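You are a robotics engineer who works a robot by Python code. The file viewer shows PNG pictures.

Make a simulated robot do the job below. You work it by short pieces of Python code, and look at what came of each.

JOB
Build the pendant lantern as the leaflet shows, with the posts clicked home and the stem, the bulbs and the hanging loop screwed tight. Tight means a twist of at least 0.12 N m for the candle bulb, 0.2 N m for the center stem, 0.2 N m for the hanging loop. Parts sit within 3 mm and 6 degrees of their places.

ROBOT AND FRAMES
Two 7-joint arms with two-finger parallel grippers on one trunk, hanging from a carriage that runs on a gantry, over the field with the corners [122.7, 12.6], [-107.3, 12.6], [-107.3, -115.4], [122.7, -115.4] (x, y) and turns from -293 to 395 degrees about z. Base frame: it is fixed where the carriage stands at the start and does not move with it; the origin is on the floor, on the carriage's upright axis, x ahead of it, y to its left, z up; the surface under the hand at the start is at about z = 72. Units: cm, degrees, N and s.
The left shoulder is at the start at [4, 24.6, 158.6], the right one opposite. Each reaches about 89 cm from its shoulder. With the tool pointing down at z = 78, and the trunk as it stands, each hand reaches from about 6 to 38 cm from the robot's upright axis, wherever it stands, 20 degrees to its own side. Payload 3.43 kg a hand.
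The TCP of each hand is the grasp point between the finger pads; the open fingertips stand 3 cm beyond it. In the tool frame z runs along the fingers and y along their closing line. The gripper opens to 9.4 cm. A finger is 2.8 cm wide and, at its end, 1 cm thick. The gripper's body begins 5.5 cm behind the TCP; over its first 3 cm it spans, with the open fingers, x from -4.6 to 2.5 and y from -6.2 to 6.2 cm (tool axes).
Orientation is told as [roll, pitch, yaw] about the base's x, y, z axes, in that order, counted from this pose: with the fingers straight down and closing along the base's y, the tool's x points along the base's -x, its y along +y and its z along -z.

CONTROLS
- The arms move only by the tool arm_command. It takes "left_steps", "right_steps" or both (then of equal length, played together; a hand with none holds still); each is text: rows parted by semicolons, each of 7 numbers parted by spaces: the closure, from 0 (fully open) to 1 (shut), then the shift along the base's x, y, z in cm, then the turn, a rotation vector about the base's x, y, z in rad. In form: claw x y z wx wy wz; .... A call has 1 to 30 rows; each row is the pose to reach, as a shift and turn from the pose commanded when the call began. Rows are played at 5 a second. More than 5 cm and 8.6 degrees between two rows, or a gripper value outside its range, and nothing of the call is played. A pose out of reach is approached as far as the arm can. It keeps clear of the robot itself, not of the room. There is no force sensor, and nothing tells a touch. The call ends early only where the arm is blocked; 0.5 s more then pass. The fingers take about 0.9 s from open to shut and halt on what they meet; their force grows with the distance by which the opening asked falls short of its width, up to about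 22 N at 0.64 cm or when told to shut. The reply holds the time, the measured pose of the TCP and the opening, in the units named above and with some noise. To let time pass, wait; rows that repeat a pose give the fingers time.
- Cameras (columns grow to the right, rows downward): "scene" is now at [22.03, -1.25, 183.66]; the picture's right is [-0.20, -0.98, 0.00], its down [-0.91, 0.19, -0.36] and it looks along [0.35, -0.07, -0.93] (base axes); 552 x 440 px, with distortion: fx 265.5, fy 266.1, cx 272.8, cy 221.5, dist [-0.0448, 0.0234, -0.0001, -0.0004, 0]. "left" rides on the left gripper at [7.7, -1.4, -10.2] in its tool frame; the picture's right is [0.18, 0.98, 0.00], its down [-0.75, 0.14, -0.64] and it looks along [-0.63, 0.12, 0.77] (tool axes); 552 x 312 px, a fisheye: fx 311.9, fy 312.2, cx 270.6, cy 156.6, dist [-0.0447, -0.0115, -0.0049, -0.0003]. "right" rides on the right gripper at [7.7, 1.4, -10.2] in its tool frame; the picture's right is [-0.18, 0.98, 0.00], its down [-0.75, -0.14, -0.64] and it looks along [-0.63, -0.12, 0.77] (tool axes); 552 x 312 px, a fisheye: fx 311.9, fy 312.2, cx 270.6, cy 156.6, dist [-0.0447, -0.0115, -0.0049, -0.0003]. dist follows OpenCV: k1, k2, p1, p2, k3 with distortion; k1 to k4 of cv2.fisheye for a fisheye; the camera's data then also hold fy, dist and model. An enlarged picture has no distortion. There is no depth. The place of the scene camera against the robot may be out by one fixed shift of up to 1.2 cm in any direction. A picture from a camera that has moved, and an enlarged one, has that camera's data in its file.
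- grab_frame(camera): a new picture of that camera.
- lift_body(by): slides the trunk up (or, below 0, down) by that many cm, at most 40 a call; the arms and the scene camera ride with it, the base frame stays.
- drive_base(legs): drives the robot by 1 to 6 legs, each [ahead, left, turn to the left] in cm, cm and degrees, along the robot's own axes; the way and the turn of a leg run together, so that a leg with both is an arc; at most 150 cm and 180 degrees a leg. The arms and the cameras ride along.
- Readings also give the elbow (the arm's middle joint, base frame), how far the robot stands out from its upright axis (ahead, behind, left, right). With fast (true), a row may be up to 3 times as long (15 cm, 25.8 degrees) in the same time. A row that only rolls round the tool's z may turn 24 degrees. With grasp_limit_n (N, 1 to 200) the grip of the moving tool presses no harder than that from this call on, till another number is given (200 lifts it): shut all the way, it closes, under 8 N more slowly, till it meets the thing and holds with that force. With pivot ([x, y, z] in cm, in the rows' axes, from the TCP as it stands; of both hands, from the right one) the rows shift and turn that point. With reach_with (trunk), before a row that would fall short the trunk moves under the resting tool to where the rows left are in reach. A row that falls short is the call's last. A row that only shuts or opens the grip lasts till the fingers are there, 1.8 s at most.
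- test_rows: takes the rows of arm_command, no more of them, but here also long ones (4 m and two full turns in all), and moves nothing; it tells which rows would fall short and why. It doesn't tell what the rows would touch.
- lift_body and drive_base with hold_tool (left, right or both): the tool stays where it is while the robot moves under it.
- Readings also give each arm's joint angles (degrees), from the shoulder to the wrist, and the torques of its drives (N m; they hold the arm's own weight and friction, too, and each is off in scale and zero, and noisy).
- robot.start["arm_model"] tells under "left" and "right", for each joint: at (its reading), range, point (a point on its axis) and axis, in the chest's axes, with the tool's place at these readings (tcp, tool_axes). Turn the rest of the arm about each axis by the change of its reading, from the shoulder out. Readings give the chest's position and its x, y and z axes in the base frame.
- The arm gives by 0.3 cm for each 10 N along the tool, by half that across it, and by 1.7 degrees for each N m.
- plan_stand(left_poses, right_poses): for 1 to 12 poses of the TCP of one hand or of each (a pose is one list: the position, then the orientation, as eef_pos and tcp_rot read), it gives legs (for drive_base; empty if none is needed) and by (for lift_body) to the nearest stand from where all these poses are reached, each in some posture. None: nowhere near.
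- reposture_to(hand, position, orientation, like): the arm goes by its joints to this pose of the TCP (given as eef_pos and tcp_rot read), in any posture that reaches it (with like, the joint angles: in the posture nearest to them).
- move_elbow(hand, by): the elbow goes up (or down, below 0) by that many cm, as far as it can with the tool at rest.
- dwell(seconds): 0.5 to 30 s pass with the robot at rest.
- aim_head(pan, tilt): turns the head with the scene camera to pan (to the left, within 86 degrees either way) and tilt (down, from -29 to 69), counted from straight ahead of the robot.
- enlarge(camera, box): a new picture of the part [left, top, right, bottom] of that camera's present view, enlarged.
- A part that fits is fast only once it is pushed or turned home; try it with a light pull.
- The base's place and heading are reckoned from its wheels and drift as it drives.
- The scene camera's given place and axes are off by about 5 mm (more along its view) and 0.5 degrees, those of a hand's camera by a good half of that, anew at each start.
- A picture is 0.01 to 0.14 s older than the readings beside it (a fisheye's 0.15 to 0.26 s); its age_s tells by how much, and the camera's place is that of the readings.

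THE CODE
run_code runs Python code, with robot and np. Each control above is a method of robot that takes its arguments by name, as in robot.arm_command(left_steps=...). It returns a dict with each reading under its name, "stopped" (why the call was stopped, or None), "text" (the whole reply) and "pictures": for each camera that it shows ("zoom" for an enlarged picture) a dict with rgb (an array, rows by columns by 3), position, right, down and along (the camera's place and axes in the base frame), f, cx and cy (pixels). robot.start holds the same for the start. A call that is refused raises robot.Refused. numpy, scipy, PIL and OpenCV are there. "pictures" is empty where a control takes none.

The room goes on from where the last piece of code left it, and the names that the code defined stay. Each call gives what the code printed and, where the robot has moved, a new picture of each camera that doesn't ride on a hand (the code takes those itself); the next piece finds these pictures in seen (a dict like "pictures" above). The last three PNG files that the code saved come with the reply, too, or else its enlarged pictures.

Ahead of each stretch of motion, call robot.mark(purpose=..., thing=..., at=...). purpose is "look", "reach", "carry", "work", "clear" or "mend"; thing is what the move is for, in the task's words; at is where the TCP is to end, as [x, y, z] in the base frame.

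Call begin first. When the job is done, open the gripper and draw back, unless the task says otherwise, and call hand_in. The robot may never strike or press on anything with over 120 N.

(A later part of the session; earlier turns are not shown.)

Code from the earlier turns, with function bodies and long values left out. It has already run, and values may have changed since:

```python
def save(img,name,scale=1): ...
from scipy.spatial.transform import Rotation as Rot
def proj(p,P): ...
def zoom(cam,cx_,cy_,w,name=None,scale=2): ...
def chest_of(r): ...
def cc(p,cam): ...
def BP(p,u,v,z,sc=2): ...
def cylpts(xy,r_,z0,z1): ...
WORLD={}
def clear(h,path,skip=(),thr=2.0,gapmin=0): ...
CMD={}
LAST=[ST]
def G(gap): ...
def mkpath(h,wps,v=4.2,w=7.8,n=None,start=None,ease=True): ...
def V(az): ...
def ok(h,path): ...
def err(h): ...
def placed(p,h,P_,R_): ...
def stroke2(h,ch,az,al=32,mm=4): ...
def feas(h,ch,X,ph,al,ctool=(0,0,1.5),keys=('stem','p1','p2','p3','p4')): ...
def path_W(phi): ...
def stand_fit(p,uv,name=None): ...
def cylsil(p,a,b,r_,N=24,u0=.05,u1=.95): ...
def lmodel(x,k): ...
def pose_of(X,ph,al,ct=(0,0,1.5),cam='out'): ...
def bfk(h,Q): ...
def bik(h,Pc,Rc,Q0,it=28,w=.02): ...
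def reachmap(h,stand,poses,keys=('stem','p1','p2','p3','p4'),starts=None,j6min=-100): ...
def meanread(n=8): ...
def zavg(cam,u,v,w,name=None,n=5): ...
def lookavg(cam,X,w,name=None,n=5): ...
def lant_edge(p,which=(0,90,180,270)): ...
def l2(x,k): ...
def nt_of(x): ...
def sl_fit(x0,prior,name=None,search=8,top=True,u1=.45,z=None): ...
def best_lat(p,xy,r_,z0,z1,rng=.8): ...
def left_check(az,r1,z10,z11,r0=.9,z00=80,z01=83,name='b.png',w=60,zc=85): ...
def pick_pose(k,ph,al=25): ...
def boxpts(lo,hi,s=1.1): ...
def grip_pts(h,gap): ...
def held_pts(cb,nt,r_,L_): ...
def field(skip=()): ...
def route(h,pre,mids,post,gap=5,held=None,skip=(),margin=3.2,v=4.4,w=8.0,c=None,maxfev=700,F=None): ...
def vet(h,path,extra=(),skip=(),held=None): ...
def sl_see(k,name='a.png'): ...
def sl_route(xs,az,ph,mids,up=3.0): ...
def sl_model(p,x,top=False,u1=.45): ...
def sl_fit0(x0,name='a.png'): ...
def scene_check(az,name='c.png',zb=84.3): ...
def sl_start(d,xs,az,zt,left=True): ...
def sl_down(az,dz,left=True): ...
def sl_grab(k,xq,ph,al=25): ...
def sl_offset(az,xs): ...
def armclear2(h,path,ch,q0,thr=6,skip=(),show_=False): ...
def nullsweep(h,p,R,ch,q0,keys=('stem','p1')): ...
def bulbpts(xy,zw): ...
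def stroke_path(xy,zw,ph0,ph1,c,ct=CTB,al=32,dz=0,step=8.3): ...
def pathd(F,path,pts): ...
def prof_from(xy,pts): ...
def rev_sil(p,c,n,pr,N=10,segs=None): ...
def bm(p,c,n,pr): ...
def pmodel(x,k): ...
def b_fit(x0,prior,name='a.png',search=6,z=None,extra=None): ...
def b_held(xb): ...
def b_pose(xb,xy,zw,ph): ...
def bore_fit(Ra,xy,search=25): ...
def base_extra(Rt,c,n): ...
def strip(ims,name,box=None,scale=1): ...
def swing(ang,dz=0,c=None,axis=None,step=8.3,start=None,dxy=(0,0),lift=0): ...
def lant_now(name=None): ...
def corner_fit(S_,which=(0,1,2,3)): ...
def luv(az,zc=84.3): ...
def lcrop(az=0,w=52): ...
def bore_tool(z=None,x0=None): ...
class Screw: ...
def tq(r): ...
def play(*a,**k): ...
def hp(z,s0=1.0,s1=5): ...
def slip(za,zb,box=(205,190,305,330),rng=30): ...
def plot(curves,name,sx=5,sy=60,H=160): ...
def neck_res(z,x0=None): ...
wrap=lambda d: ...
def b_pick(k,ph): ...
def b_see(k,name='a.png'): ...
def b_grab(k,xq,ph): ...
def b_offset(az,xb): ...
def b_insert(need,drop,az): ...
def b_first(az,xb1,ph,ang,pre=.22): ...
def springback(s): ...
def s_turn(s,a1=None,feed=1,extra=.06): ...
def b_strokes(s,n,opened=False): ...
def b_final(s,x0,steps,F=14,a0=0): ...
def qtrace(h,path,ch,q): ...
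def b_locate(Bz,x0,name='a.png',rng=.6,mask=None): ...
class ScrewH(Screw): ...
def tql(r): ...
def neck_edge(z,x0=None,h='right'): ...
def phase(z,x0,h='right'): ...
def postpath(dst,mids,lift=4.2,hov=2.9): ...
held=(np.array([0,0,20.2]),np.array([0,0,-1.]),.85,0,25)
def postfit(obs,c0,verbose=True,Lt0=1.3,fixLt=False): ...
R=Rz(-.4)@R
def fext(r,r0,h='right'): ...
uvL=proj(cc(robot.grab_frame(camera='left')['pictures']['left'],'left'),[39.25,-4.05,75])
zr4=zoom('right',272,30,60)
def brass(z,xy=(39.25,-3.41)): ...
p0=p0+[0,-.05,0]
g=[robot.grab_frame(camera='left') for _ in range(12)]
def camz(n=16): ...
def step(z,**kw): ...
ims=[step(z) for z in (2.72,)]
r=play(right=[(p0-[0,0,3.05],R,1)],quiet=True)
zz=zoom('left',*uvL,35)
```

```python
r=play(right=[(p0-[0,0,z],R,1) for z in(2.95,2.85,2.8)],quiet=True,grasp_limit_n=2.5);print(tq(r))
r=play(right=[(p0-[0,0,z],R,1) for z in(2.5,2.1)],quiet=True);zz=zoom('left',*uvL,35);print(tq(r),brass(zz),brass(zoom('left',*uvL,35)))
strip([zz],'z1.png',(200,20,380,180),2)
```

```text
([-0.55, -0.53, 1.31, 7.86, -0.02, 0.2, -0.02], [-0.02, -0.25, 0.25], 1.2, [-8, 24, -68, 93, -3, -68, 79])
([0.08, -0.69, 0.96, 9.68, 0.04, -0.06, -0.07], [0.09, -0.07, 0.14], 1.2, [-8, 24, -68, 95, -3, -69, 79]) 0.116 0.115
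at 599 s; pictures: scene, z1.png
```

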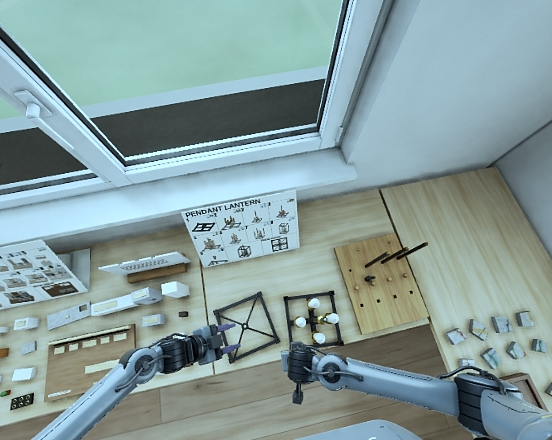

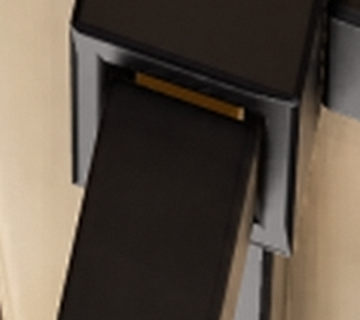

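```python
WORLD['postSW']=np.r_[cylpts((39.3,-3.6),.8,74,97),cylpts((39.3,-3.6),.3,97,98.5)]
p,R,c=CMD['right'];g=G(3.4);Rg=V(-88.5);P2=np.array([77.37,21.05,92.75])
ex=R[:,0]
pre=[(p+[0,0,.3],R,g)]
wps=[(p+ex*1.6+[0,0,1.6],R,g),(p+ex*3.4+[2.2,0,2.8],R,g),([52,-6.3,97],V(-93.5),g),([68,3,97],V(-90.5),g),([76.8,14.5,95.6],Rg,g),(P2+[0.05,-2.2,1.2],Rg,g),(P2,Rg,G(3))]
path=mkpath('right',wps,start=pre[0],v=4.3)
print(vet('right',pre+path));print(np.array([q[0] for q in path]).round(1).tolist())
print(qtrace('right',path,chest_of(LAST[0]),LAST[0]['right_joint angles']).round()[::3])
```

```text
16 rows {'postSW': (0.7, 'body', 0), 'p2': (0.35, 'body', 15), 'p3': (1.64, 'body', 15)} ({}, [13.0, 43.0, -37.0, 61.0, -51.0, -31.0, 69.0], 0.0) 
every row is in reach
True
[[39.1, -5.1, 95.0], [42.0, -6.9, 96.3], [46.1, -6.7, 96.8], [50.1, -6.5, 97.0], [54.1, -5.9, 97.0], [57.9, -4.4, 97.0], [61.4, -2.3, 97.0], [64.6, 0.1, 97.0], [67.7, 2.8, 97.0], [70.7, 5.5, 96.9], [73.5, 8.5, 96.6], [75.8, 11.8, 96.1], [77.0, 15.6, 95.3], [77.4, 19.3, 93.7], [77.4, 21.0, 92.7]]
[[ -8.  26. -71.  98.  -1. -71.  79.]
 [-16.  42. -62. 110.  -7. -65.  80.]
 [-21.  53. -45. 109. -27. -52.  87.]
 [-14.  57. -36.  99. -42. -39.  88.]
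 [  2.  51. -35.  78. -51. -32.  78.]]
at 599 s; pictures: scene
```

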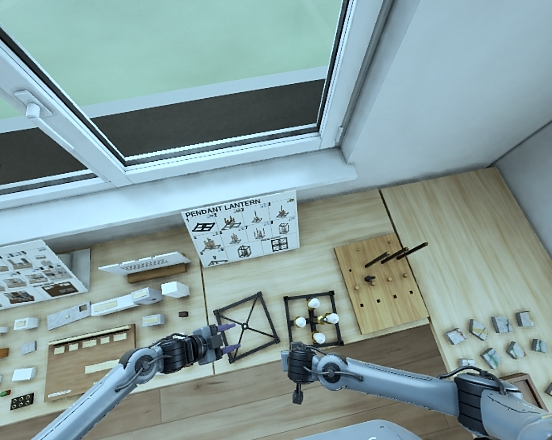

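```python
def dense(h,path,k=4):
    out=[];prev=CMD[h]
    for q in path:
        rv=Rot.from_matrix(prev[1].T@q[1]).as_rotvec()
        for u in np.arange(1,k+1)/k: out.append((prev[0]+(q[0]-prev[0])*u,prev[1]@Rot.from_rotvec(rv*u).as_matrix(),q[2]))
        prev=q
    return out
ex_rows=[(p+ex*1.6+[0,0,1.3],R,g),(p+ex*4+[.5,0,2.4],R,g)]
wps=[([44,-8.3,96.6],R,g),([55,-6,97],V(-93.5),g),([68,2.5,97],V(-90.5),g),([76.6,13.5,95.8],Rg,g),(P2+[0.06,-4,1.7],Rg,g)]
path=ex_rows+mkpath('right',wps,start=ex_rows[-1],v=4.3,ease=False)+[(P2+[.02,-1.4,.8],Rg,G(3.2)),(P2,Rg,G(3))]
print(clear('right',dense('right',pre+path)[8:-8],thr=2.5));print(ok('right',pre+path))
robot.mark(purpose='clear',thing='post',at=ex_rows[-1][0].tolist())
r=play(right=[(p,R,g)],quiet=True,grasp_limit_n=14);print(tq(r),brass(zoom('left',*uvL,35)))
robot.mark(purpose='reach',thing='post',at=P2.tolist())
r=play(right=path,quiet=True);print(tq(r))
a=robot.grab_frame(camera='right')['pictures']['right'];save(a['rgb'],'r.png',2)
z2=zoom('right',271,25,55,'z2.png');PG=placed(z2,'right',CMD['right'][0],CMD['right'][1])
zz=zoom('left',*uvL,35);print(brass(zz))
L=robot.grab_frame(camera='left')['pictures']['left'];save(L['rgb'],'l.png',2)
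```

```text
{'postSW': (0.99, 'f1', 0), 'p2': (1.47, 'c1', 51)}
every row is in reach
([-0.28, -0.37, 0.97, 8.96, -0.02, -0.14, -0.1], [0.08, -0.06, 0.17], 3.41, [-8, 24, -68, 95, -3, -69, 79]) 0.113
([6.73, 8.76, 4.98, 4.43, 0.14, -0.18, 0.03], [0.02, -0.16, 0.22], 3.02, [16, 45, -45, 62, -50, -28, 74])
0.116
at 604 s; pictures: scene, r.png, z2.png, l.png
```

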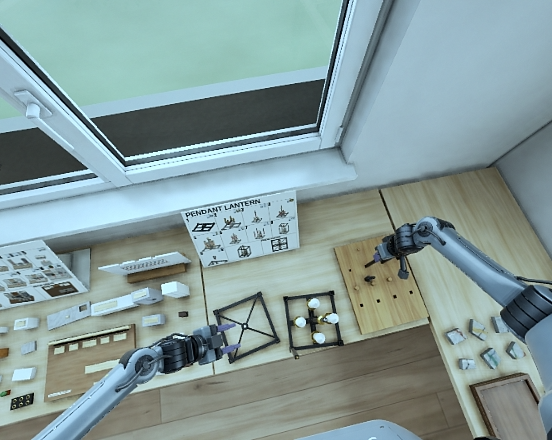

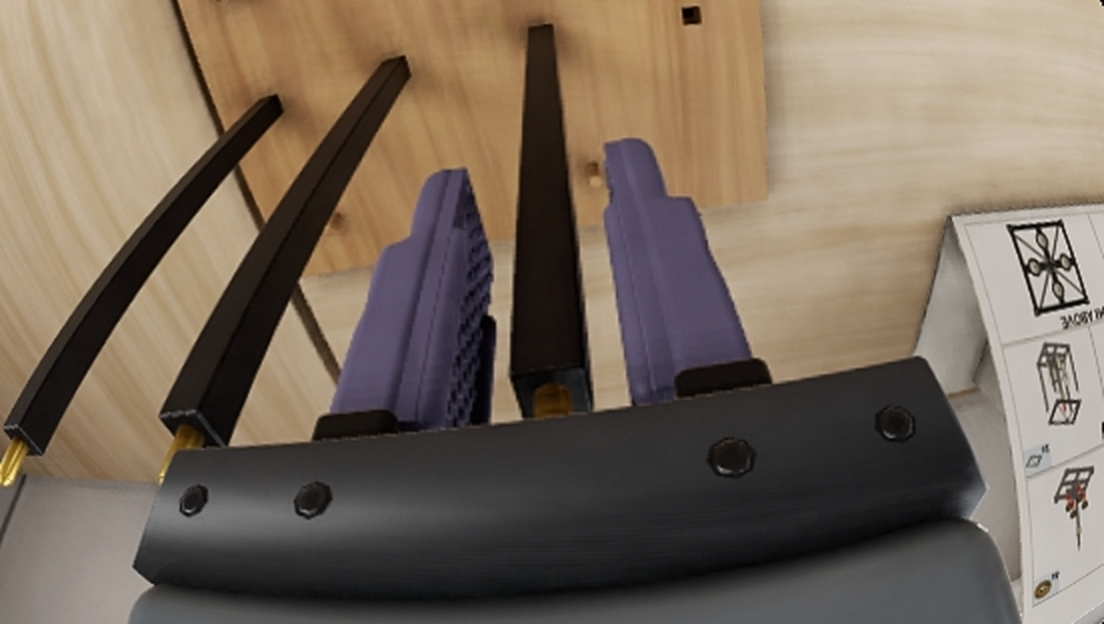

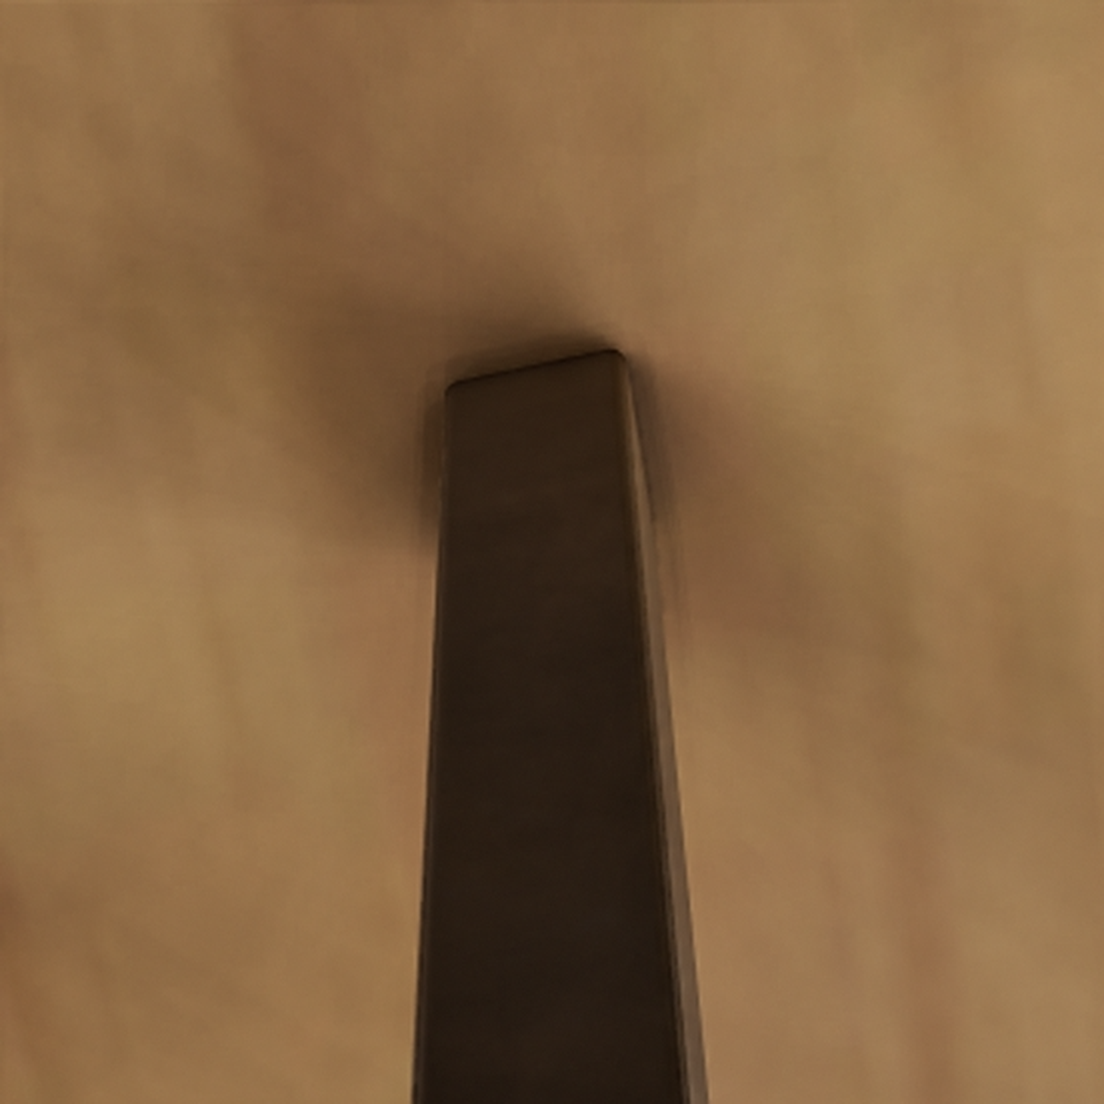

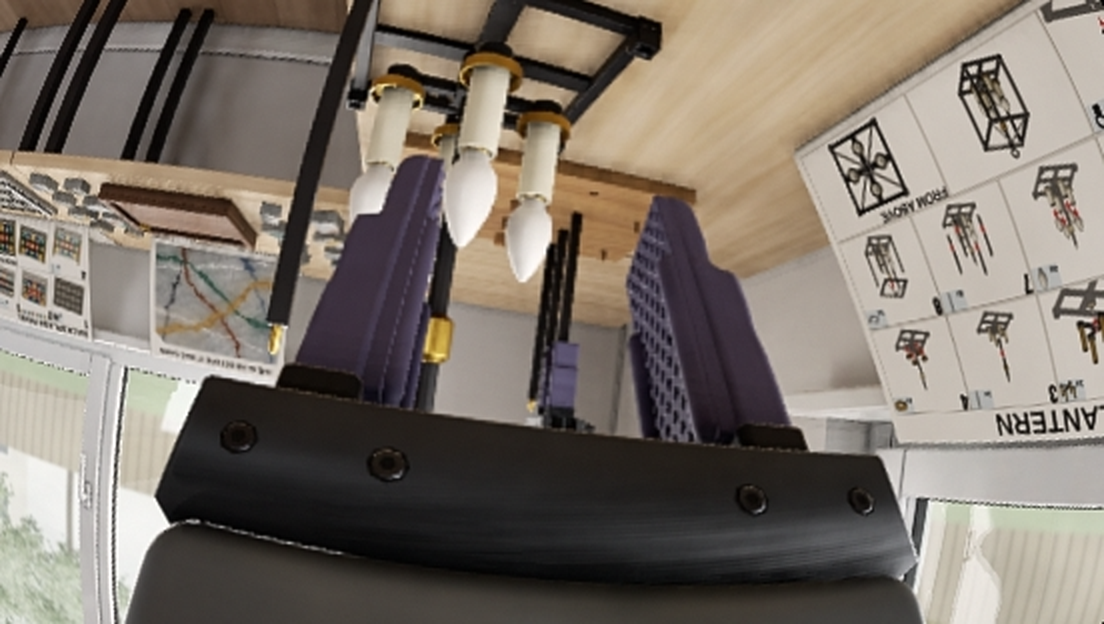

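```python
A=BP(PG,445,385,73.8);B=BP(PG,624,346,73.8);print('foot',(A+B)/2+[0,.58,0]-CMD['right'][0],np.linalg.norm(A-B),np.degrees(np.arctan2(*(A-B)[1::-1])))
Rf=placed(a,'right',CMD['right'][0],CMD['right'][1])
A=BP(Rf,511,374,96.3);B=BP(Rf,585,365,96.3);print('top',(A+B)/2+[0,.58,0]-CMD['right'][0],np.linalg.norm(A-B))
WORLD.pop('p2',None)
path=postpath((40.97,15.04),[(70,21.5),(58,21.3),(46,18.3)],lift=4.0,hov=2.6)
print(vet('right',path,extra=[(path[-1][0]-[0,0,3],path[-1][1],1)],held=held))
print(np.array([q[0] for q in path]).round(1).tolist())
print(qtrace('right',path,chest_of(LAST[0]),LAST[0]['right_joint angles']).round()[::3])
print(clear('right',path,thr=4))
```

```text
foot [ -0.08  -0.01 -18.95] 1.1700636047553068 1.9670605099582217
top [-0.2  -0.52  3.55] 1.0650478650469302
12 rows {'p3': (2.03, 'body', 0)} ({}, [12.0, 17.0, -54.0, 79.0, -51.0, -64.0, 106.0], 0.0) (0.75, 'corners', 9)
every row is in reach
True
[[77.4, 21.0, 93.6], [77.1, 21.1, 95.5], [73.3, 21.4, 96.5], [69.4, 21.5, 96.8], [65.4, 21.5, 96.8], [61.4, 21.4, 96.8], [57.5, 21.3, 96.8], [53.6, 20.7, 96.8], [49.8, 19.6, 96.8], [46.0, 18.3, 96.8], [42.6, 16.5, 96.0], [41.0, 15.5, 95.4]]
[[ 16.  46. -44.  64. -51. -28.  75.]
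 [ 15.  44. -43.  76. -57. -38.  89.]
 [ 15.  33. -45.  79. -60. -50.  98.]
 [ 14.  21. -49.  81. -59. -61. 106.]]
{'p3': (2.03, 'body', 0)}
at 604 s; pictures: scene
```

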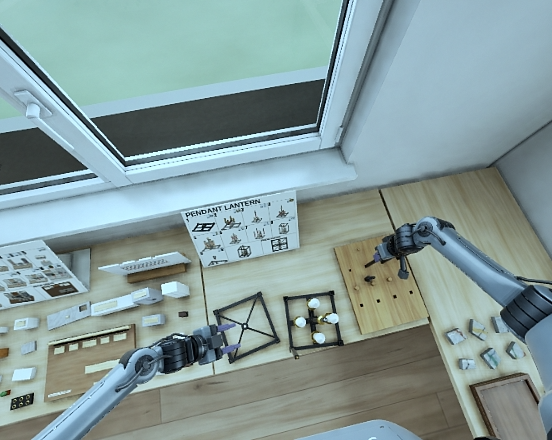

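```python
Pg=CMD['right'][0]+[-.1,0,0]
r=play(right=[(Pg,Rg,1.0)],quiet=True,grasp_limit_n=14);print(tq(r))
assert 1.0<r['right_finger_gap']<1.35
path=postpath((40.97,15.04),[(70,21.5),(58,21.3),(46,18.3)],lift=4.0,hov=2.6)
robot.mark(purpose='carry',thing='post',at=[41,15.5,93.3])
r=play(right=path,quiet=True);print(tq(r))
zr=zoom('right',272,30,60,'z1.png')
uvL=proj(cc(robot.grab_frame(camera='left')['pictures']['left'],'left'),[40.97,15.04,75.5])
zl=zoom('left',*uvL,40,'z2.png')
```

```text
([6.77, 8.27, 5.1, 4.57, 0.02, -0.05, -0.03], [0.03, -0.34, 0.2], 1.18, [16, 45, -45, 62, -50, -28, 74])
([6.16, -0.88, 4.0, 8.75, -0.05, 0.06, -0.13], [-0.09, -0.2, 0.21], 1.18, [14, 18, -55, 80, -52, -62, 109])
at 608 s; pictures: scene, z1.png, z2.png
```

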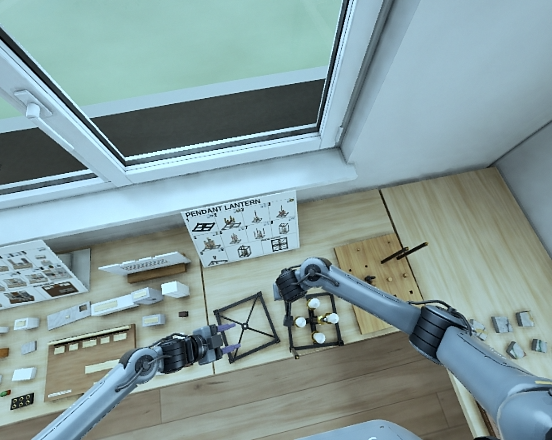

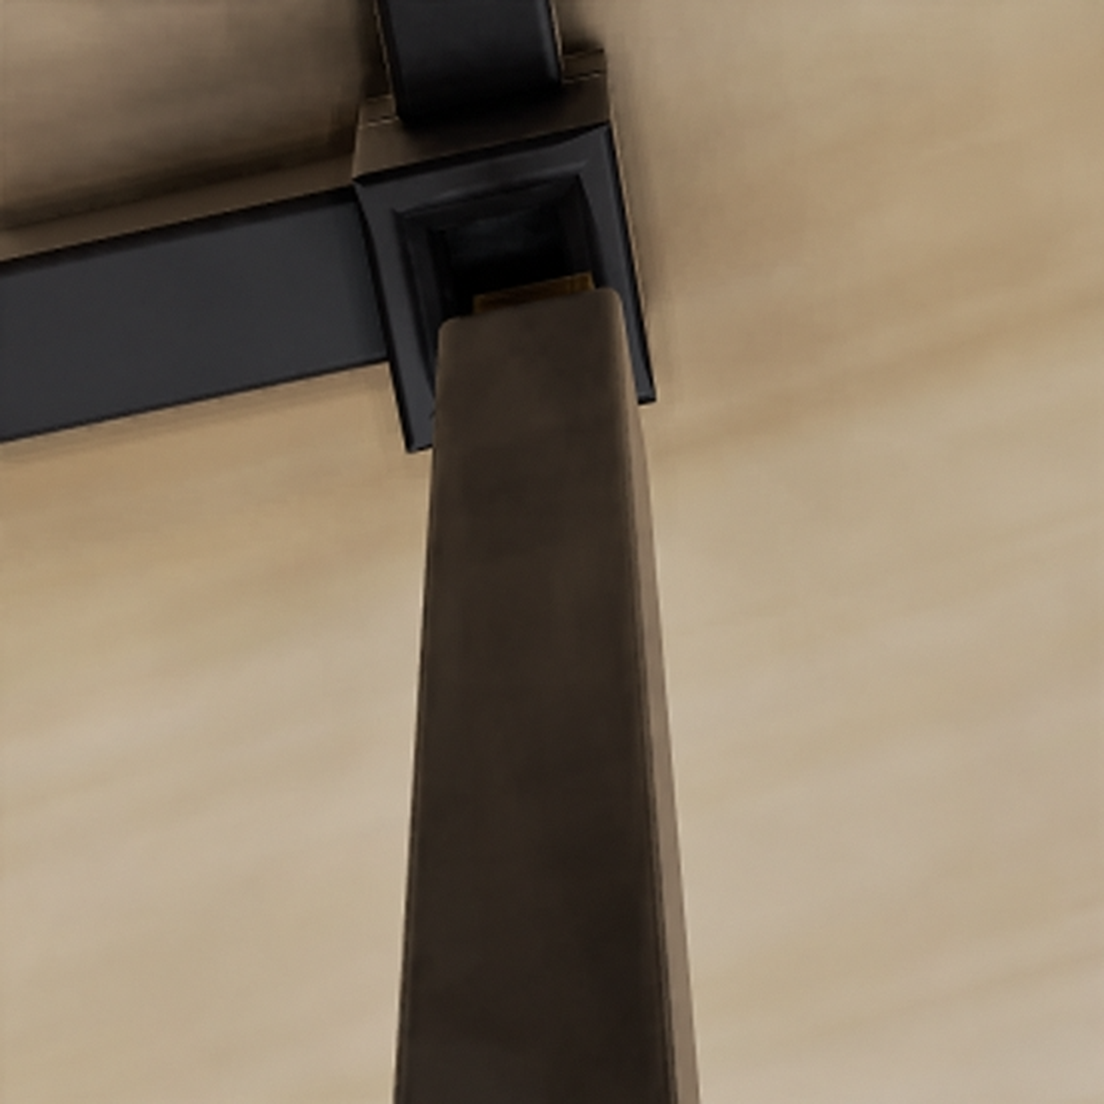

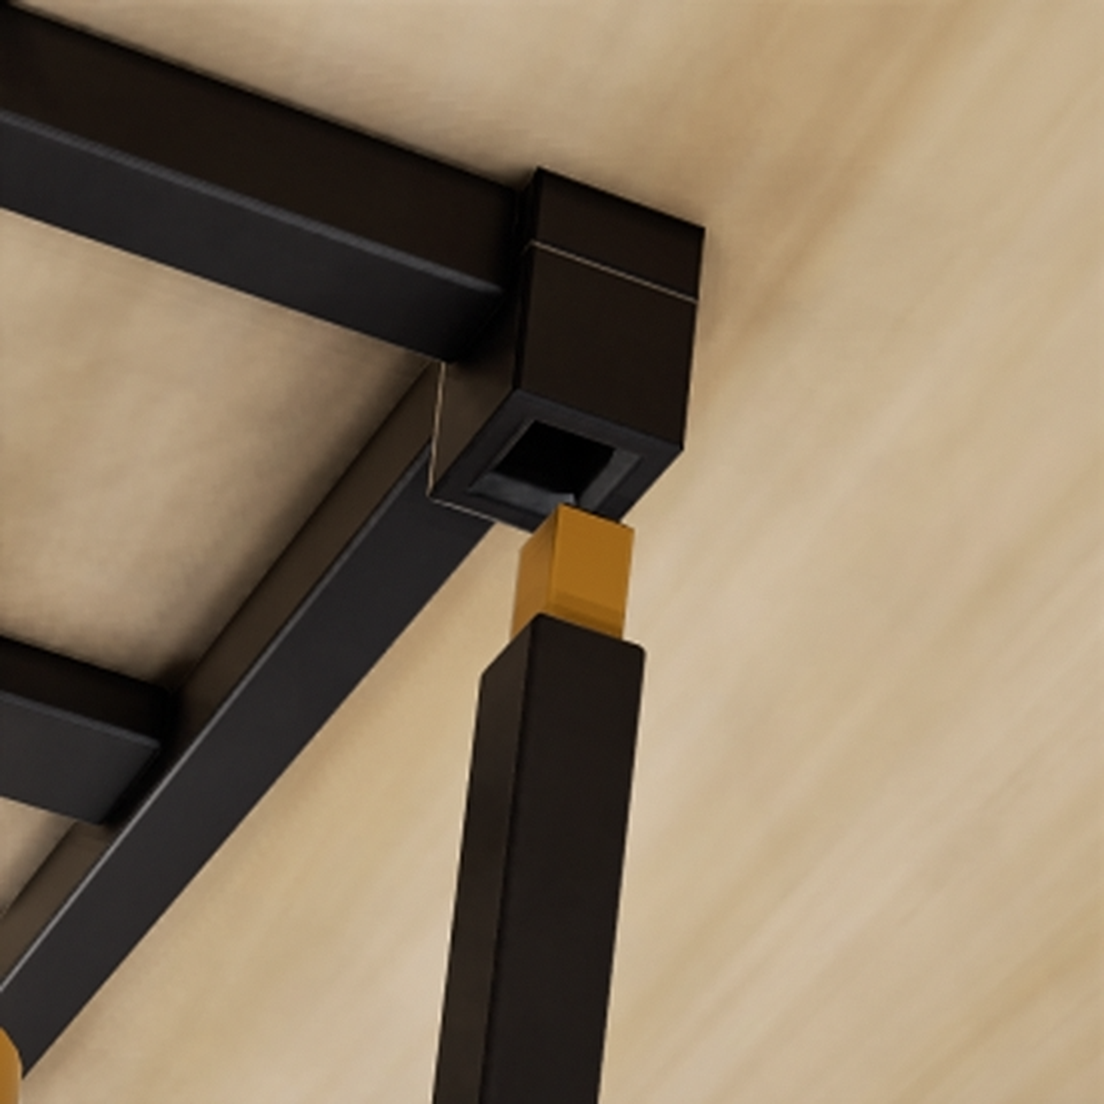

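```python
ZR=placed(zr,'right',CMD['right'][0],CMD['right'][1]);ZL=placed(zl,'left',CMD['left'][0],CMD['left'][1])
x=postfit([(ZR,[('b',1,-1,352,178),('b',-1,-1,610,120),('b',-1,1,656,401),('b',1,1,408,454),('s',1,-1,440,320),('s',-1,-1,620,285),('t',1,-1,473,297),('t',-1,-1,594,271)]),
 (ZL,[('b',-1,-1,516,387),('b',-1,1,683,449),('b',1,-1,429,496),('s',-1,-1,539,610),('s',-1,1,647,649),('s',1,-1,482,675),('t',-1,-1,559,502),('t',-1,1,635,528),('t',1,-1,520,548)])],(40.97,15.04))
print(CMD['right'][0])
```

```text
dx dy zs Lt wb ws wt yaw [-0.2   0.21 76.45  1.31  1.79  1.17  0.8  -0.28] socket [41.16 15.42 41.19 15.61] res 2.9
[41.02 15.49 95.35]
at 608 s; pictures: none, as the robot has not moved
```

```python
p,R,c=CMD['right'];p0=p+[.19,-.18,0];t0=np.array(LAST[0]['right_joint torques'])
r=play(right=[(p0-[0,0,z],R,1) for z in(.3,.8,1.4)],quiet=True);print(tq(r),fext(r,t0).round(1))
za=zoom('left',*uvL,40)
assert err('right')[2]<.4
robot.mark(purpose='work',thing='post',at=(p0-[0,0,2.6]).tolist())
r=play(right=[(p0-[0,0,z],R,1) for z in(1.9,2.3,2.6)],quiet=True);print(tq(r),fext(r,t0).round(1))
zz=zoom('left',*uvL,40);print(brass(zz,(41.19,15.61)))
strip([za,zz],'z1.png',(190,130,390,330),2);zr=zoom('right',272,30,60,'z2.png')
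```

```text
([6.73, -0.96, 4.12, 8.43, -0.01, 0.0, -0.02], [-0.02, -0.19, 0.15], 1.18, [14, 18, -57, 78, -49, -60, 107]) [ 0.8 -1.8  0.3  0.7  0.3  0.1]
([4.69, 0.38, 3.03, 5.25, 0.41, 0.26, -0.05], [-0.25, -0.2, 0.76], 1.18, [14, 17, -58, 76, -47, -60, 105]) [ 2.4 -4.2 14.5  0.7  0.2  0.1]
0.245
at 610 s; pictures: scene, z1.png, z2.png
```

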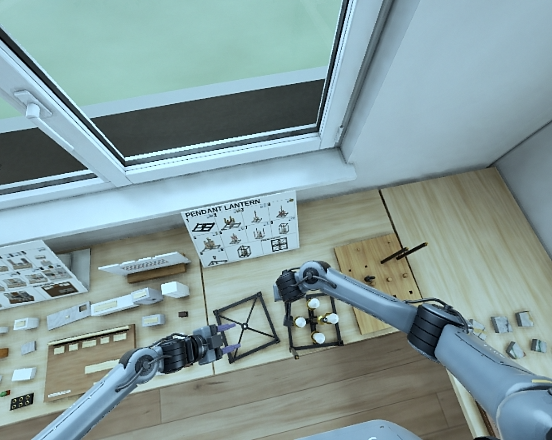

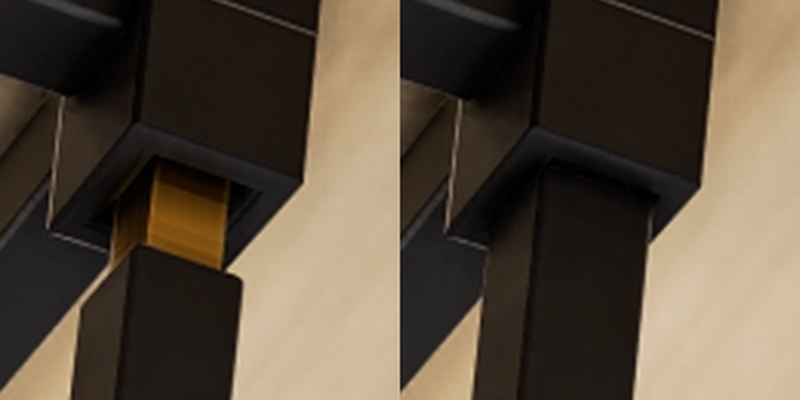

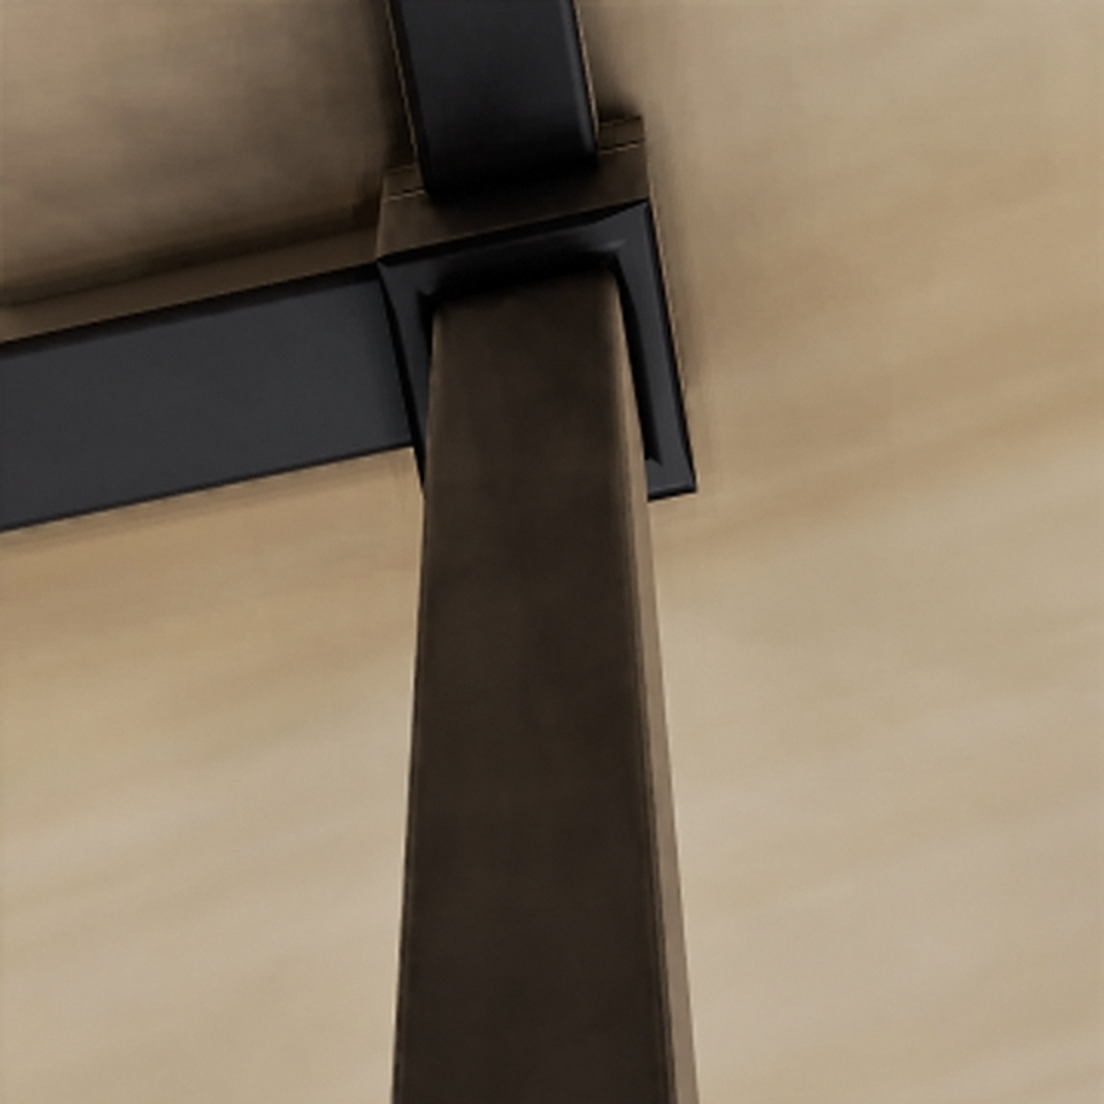

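```python
def bright(z,g=.5): return (255*(z['rgb']/255.)**g).astype(np.uint8)
zz=zavg('left',*uvL,40,n=6);zr=zavg('right',272,30,60,n=6)
strip([bright(zz)],'z1.png',(190,150,370,310),6);strip([bright(zr4),bright(zr)],'z2.png',(170,80,370,280),4)
```

```text
at 610 s; pictures: z1.png, z2.png
```

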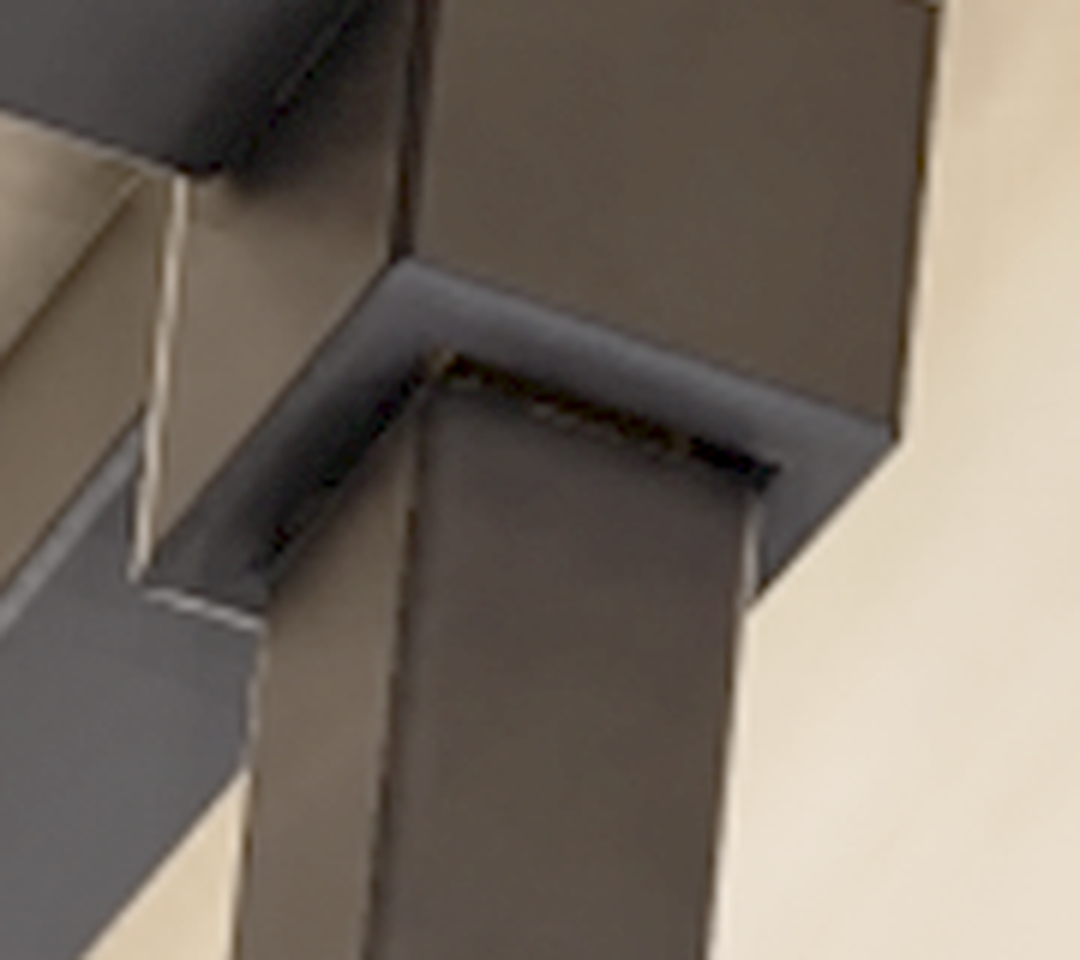

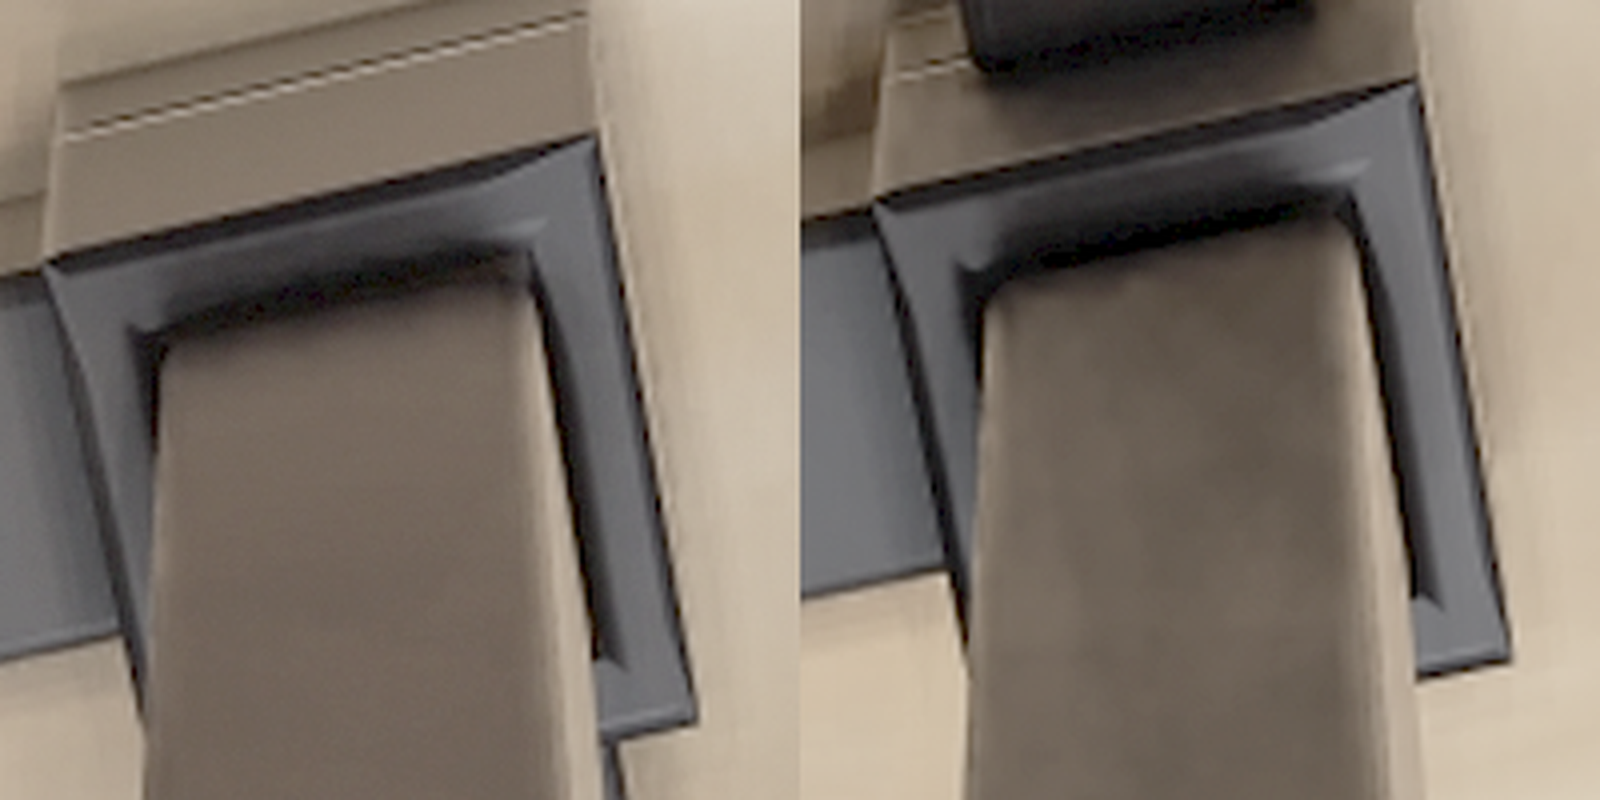

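```python
def lightpull(zp,zfree):
    r=play(right=[(p0-[0,0,z],R,1) for z in(zp-.08,zp-.16,zp-.22)],quiet=True,grasp_limit_n=2.5);print(tq(r))
    r=play(right=[(p0-[0,0,z],R,1) for z in(zfree-.15,zfree-.5)],quiet=True);print(tq(r),fext(r,t0).round(1))
lightpull(2.6,2.05)
zz2=zavg('left',*uvL,40,n=6)
strip([bright(zz),bright(zz2)],'z1.png',(190,150,370,310),4)
```

```text
([5.25, 0.83, 3.15, 6.75, -0.01, -0.41, -0.16], [-0.08, -0.16, 0.39], 1.25, [14, 18, -59, 76, -46, -59, 105])
([6.98, -0.45, 4.18, 7.93, -0.05, -0.51, -0.01], [-0.16, -0.2, 0.25], 1.22, [14, 18, -58, 77, -48, -61, 106]) [ 0.9 -2.6  0.4  1.   0.9  0.1]
at 612 s; pictures: scene, z1.png
```

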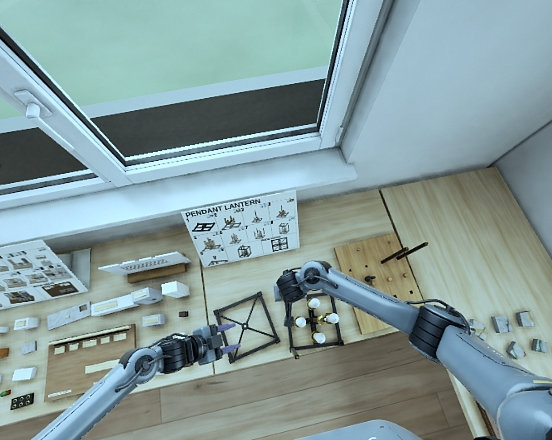

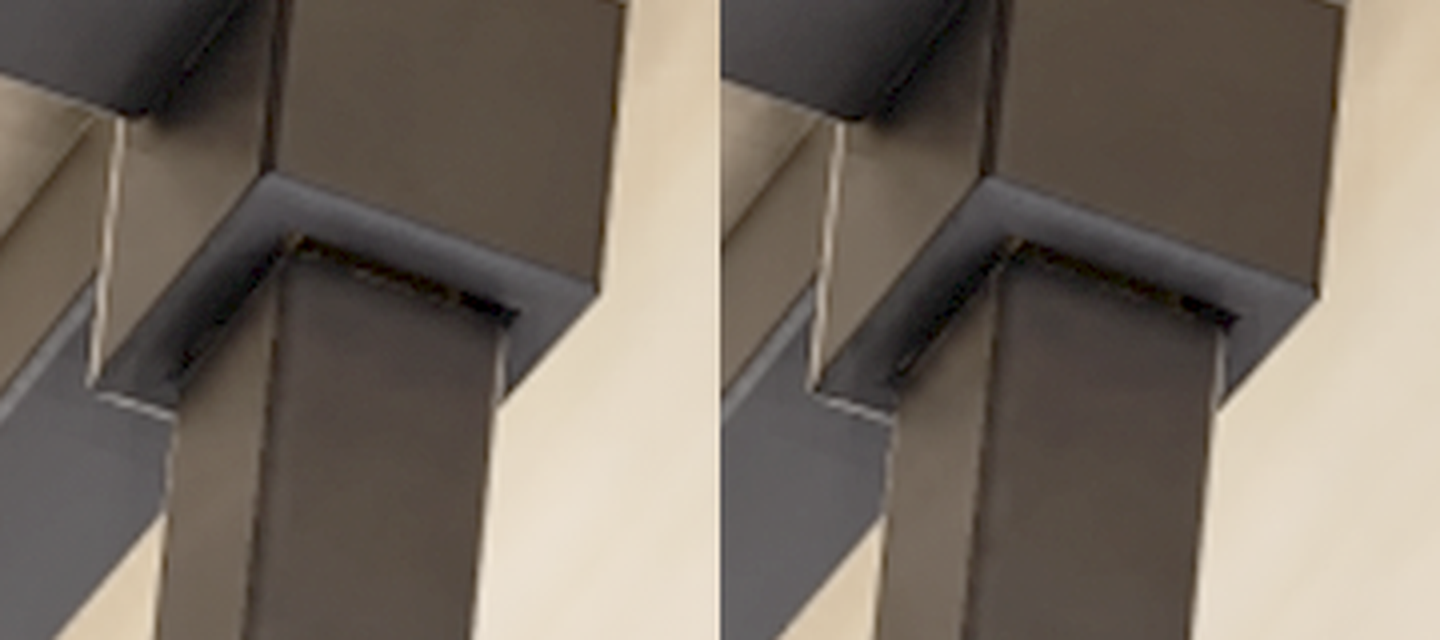

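```python
WORLD['postNW']=np.r_[cylpts((41.2,15.35),.8,74,96.6),cylpts((41.2,15.35),.3,97,98.3)]
def topath(Pn,mids,zt=102.6):
    p,R,c=CMD['right'];g=G(3.6)
    a=[(p+[0,0,2.5],R,g),(np.r_[p[:2],99.8],R,g)]
    wps=[(np.r_[p[:2]+(np.array(mids[0])-p[:2])/np.linalg.norm(np.array(mids[0])-p[:2])*1.2,zt],R,g)]+[(np.r_[m,zt+.8],Rg,g) for m in mids]+[(np.r_[Pn[:2]+(np.array(mids[-1])-Pn[:2])/np.linalg.norm(np.array(mids[-1])-Pn[:2])*1.2,zt-.4],Rg,g),(Pn+[0,0,6.3],Rg,g)]
    return a+mkpath('right',wps,start=a[-1],v=4.0,ease=False)+[(Pn+[0,0,2.4],Rg,G(3.3)),(Pn,Rg,G(3))]
P3=np.array([84.46,21.25,92.75])
path=topath(P3,[(52,17.2),(76,20.3)])
print(clear('right',dense('right',path)[4:-4],thr=2.5),vet('right',path));print(np.array([q[0] for q in path]).round(1).tolist())
print(qtrace('right',path,chest_of(LAST[0]),LAST[0]['right_joint angles']).round()[::3])
```

```text
17 rows {'postNW': (0.99, 'f1', 0), 'p3': (0.35, 'body', 16), 'p4': (1.68, 'body', 16)} ({}, [5.0, 23.0, 18.0, 53.0, -41.0, -58.0, 13.0], 0.0) 
every row is in reach
{'postNW': (0.64, 't1', 5), 'p3': (0.38, 't2', 53)} True
[[41.2, 15.3, 96.3], [41.2, 15.3, 99.8], [42.9, 15.6, 102.8], [46.5, 16.3, 103.2], [50.2, 16.9, 103.4], [53.8, 17.5, 103.4], [57.5, 18.0, 103.4], [61.2, 18.5, 103.4], [64.8, 19.0, 103.4], [68.5, 19.4, 103.4], [72.2, 19.8, 103.4], [75.8, 20.3, 103.4], [79.5, 20.7, 103.2], [83.0, 21.1, 102.3], [84.5, 21.2, 99.0], [84.5, 21.2, 95.2], [84.5, 21.2, 92.8]]
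[[ 13.  18. -53.  81. -55. -64. 109.]
 [  1.  10. -21.  93. -84. -80. 110.]
 [ -9.   2.   8.  98. -69. -87.  59.]
 [ -5.   0.  27.  93. -69. -87.  40.]
 [  2.   8.  38.  81. -68. -84.  28.]
 [  3.  22.  21.  59. -46. -63.  17.]]
at 612 s; pictures: scene
```

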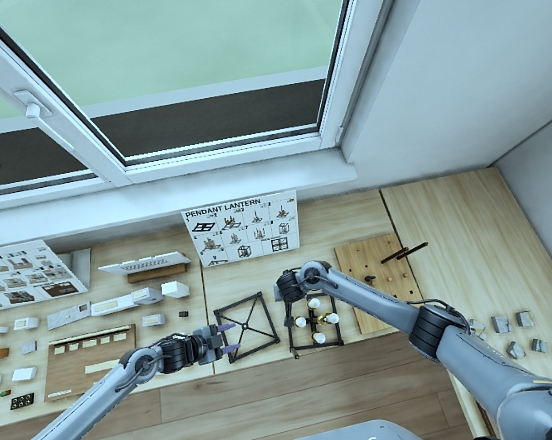

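```python
def sidepath(Pn,sgn,mids):
    p,R,c=CMD['right'];g=G(3.6);ex=R[:,0]*sgn
    a=[(p+ex*1.6+[0,0,1.2],R,g),(p+ex*4+[.5,0,2.2],R,g)]
    wps=[(m,V(-95.35+(i+1)/len(mids)*6.85),g) for i,m in enumerate(mids)]+[(Pn+[0.06,-4,1.7],Rg,g)]
    return a+mkpath('right',wps,start=a[-1],v=4.3,ease=False)+[(Pn+[.02,-1.4,.8],Rg,G(3.2)),(Pn,Rg,G(3))]
path=sidepath(P3,-1,[(46.5,20.3,96.3),(60,18,96.5),(76,14,96.3),(82.5,14.3,95.6)])
print(clear('right',dense('right',path)[4:-4],thr=2.5),vet('right',path));print(np.array([q[0] for q in path]).round(1).tolist())
print(qtrace('right',path,chest_of(LAST[0]),LAST[0]['right_joint angles']).round()[::2])
```

```text
15 rows {'postNW': (1.01, 'f1', 0), 'p3': (0.35, 'body', 14), 'p4': (1.68, 'body', 14)} ({}, [19.0, 45.0, -43.0, 49.0, -50.0, -21.0, 64.0], 0.0) 
every row is in reach
{'postNW': (1.07, 'f1', 0), 'p3': (0.73, 'f1', 51), 'p4': (2.02, 'body', 51)} True
[[41.4, 16.9, 95.0], [42.1, 19.3, 96.0], [46.1, 20.3, 96.3], [50.2, 20.0, 96.4], [54.2, 19.3, 96.5], [58.2, 18.4, 96.5], [62.2, 17.5, 96.5], [66.2, 16.2, 96.5], [70.1, 15.0, 96.4], [74.1, 14.1, 96.3], [78.2, 14.0, 96.2], [82.3, 14.3, 95.7], [84.5, 17.2, 94.4], [84.5, 19.8, 93.6], [84.5, 21.2, 92.8]]
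[[ 15.  17. -55.  76. -52. -62. 106.]
 [ 17.  20. -49.  76. -58. -59. 104.]
 [ 13.  30. -46.  82. -59. -54. 101.]
 [  9.  40. -44.  86. -56. -46.  97.]
 [  4.  50. -42.  87. -52. -38.  91.]
 [  2.  56. -40.  82. -49. -29.  83.]
 [ 10.  53. -41.  64. -49. -21.  71.]
 [ 19.  45. -43.  49. -50. -21.  64.]]
at 612 s; pictures: scene
```

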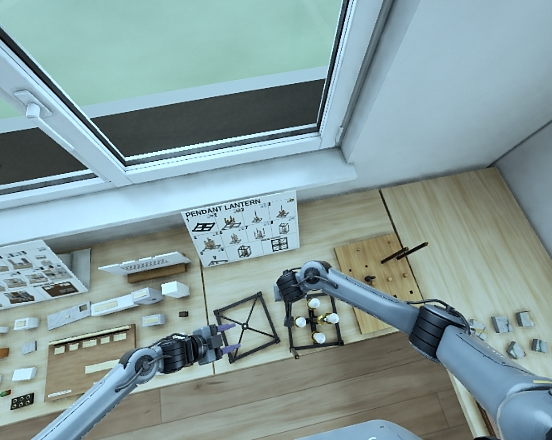

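```python
def goto_post(path,Pn):
    p,R,c=CMD['right']
    robot.mark(purpose='clear',thing='post',at=path[1][0].tolist())
    r=play(right=[(p,R,G(3.6))],quiet=True,grasp_limit_n=14)
    robot.mark(purpose='reach',thing='post',at=Pn.tolist())
    r=play(right=path,quiet=True);print(tq(r))
    a=robot.grab_frame(camera='right')['pictures']['right'];save(a['rgb'],'r.png',2)
    z2=zoom('right',271,25,55,'z2.png');return placed(z2,'right',CMD['right'][0],CMD['right'][1])
PG=goto_post(path,P3)
zz3=zavg('left',*uvL,40,n=4)
strip([bright(zz2),bright(zz3)],'z1.png',(190,150,370,310),3)
```

```text
([6.94, 9.62, 4.75, 3.14, 0.04, -0.19, -0.02], [0.25, -0.26, 0.31], 3.04, [19, 46, -45, 50, -50, -20, 65])
at 616 s; pictures: scene, r.png, z2.png, z1.png
```

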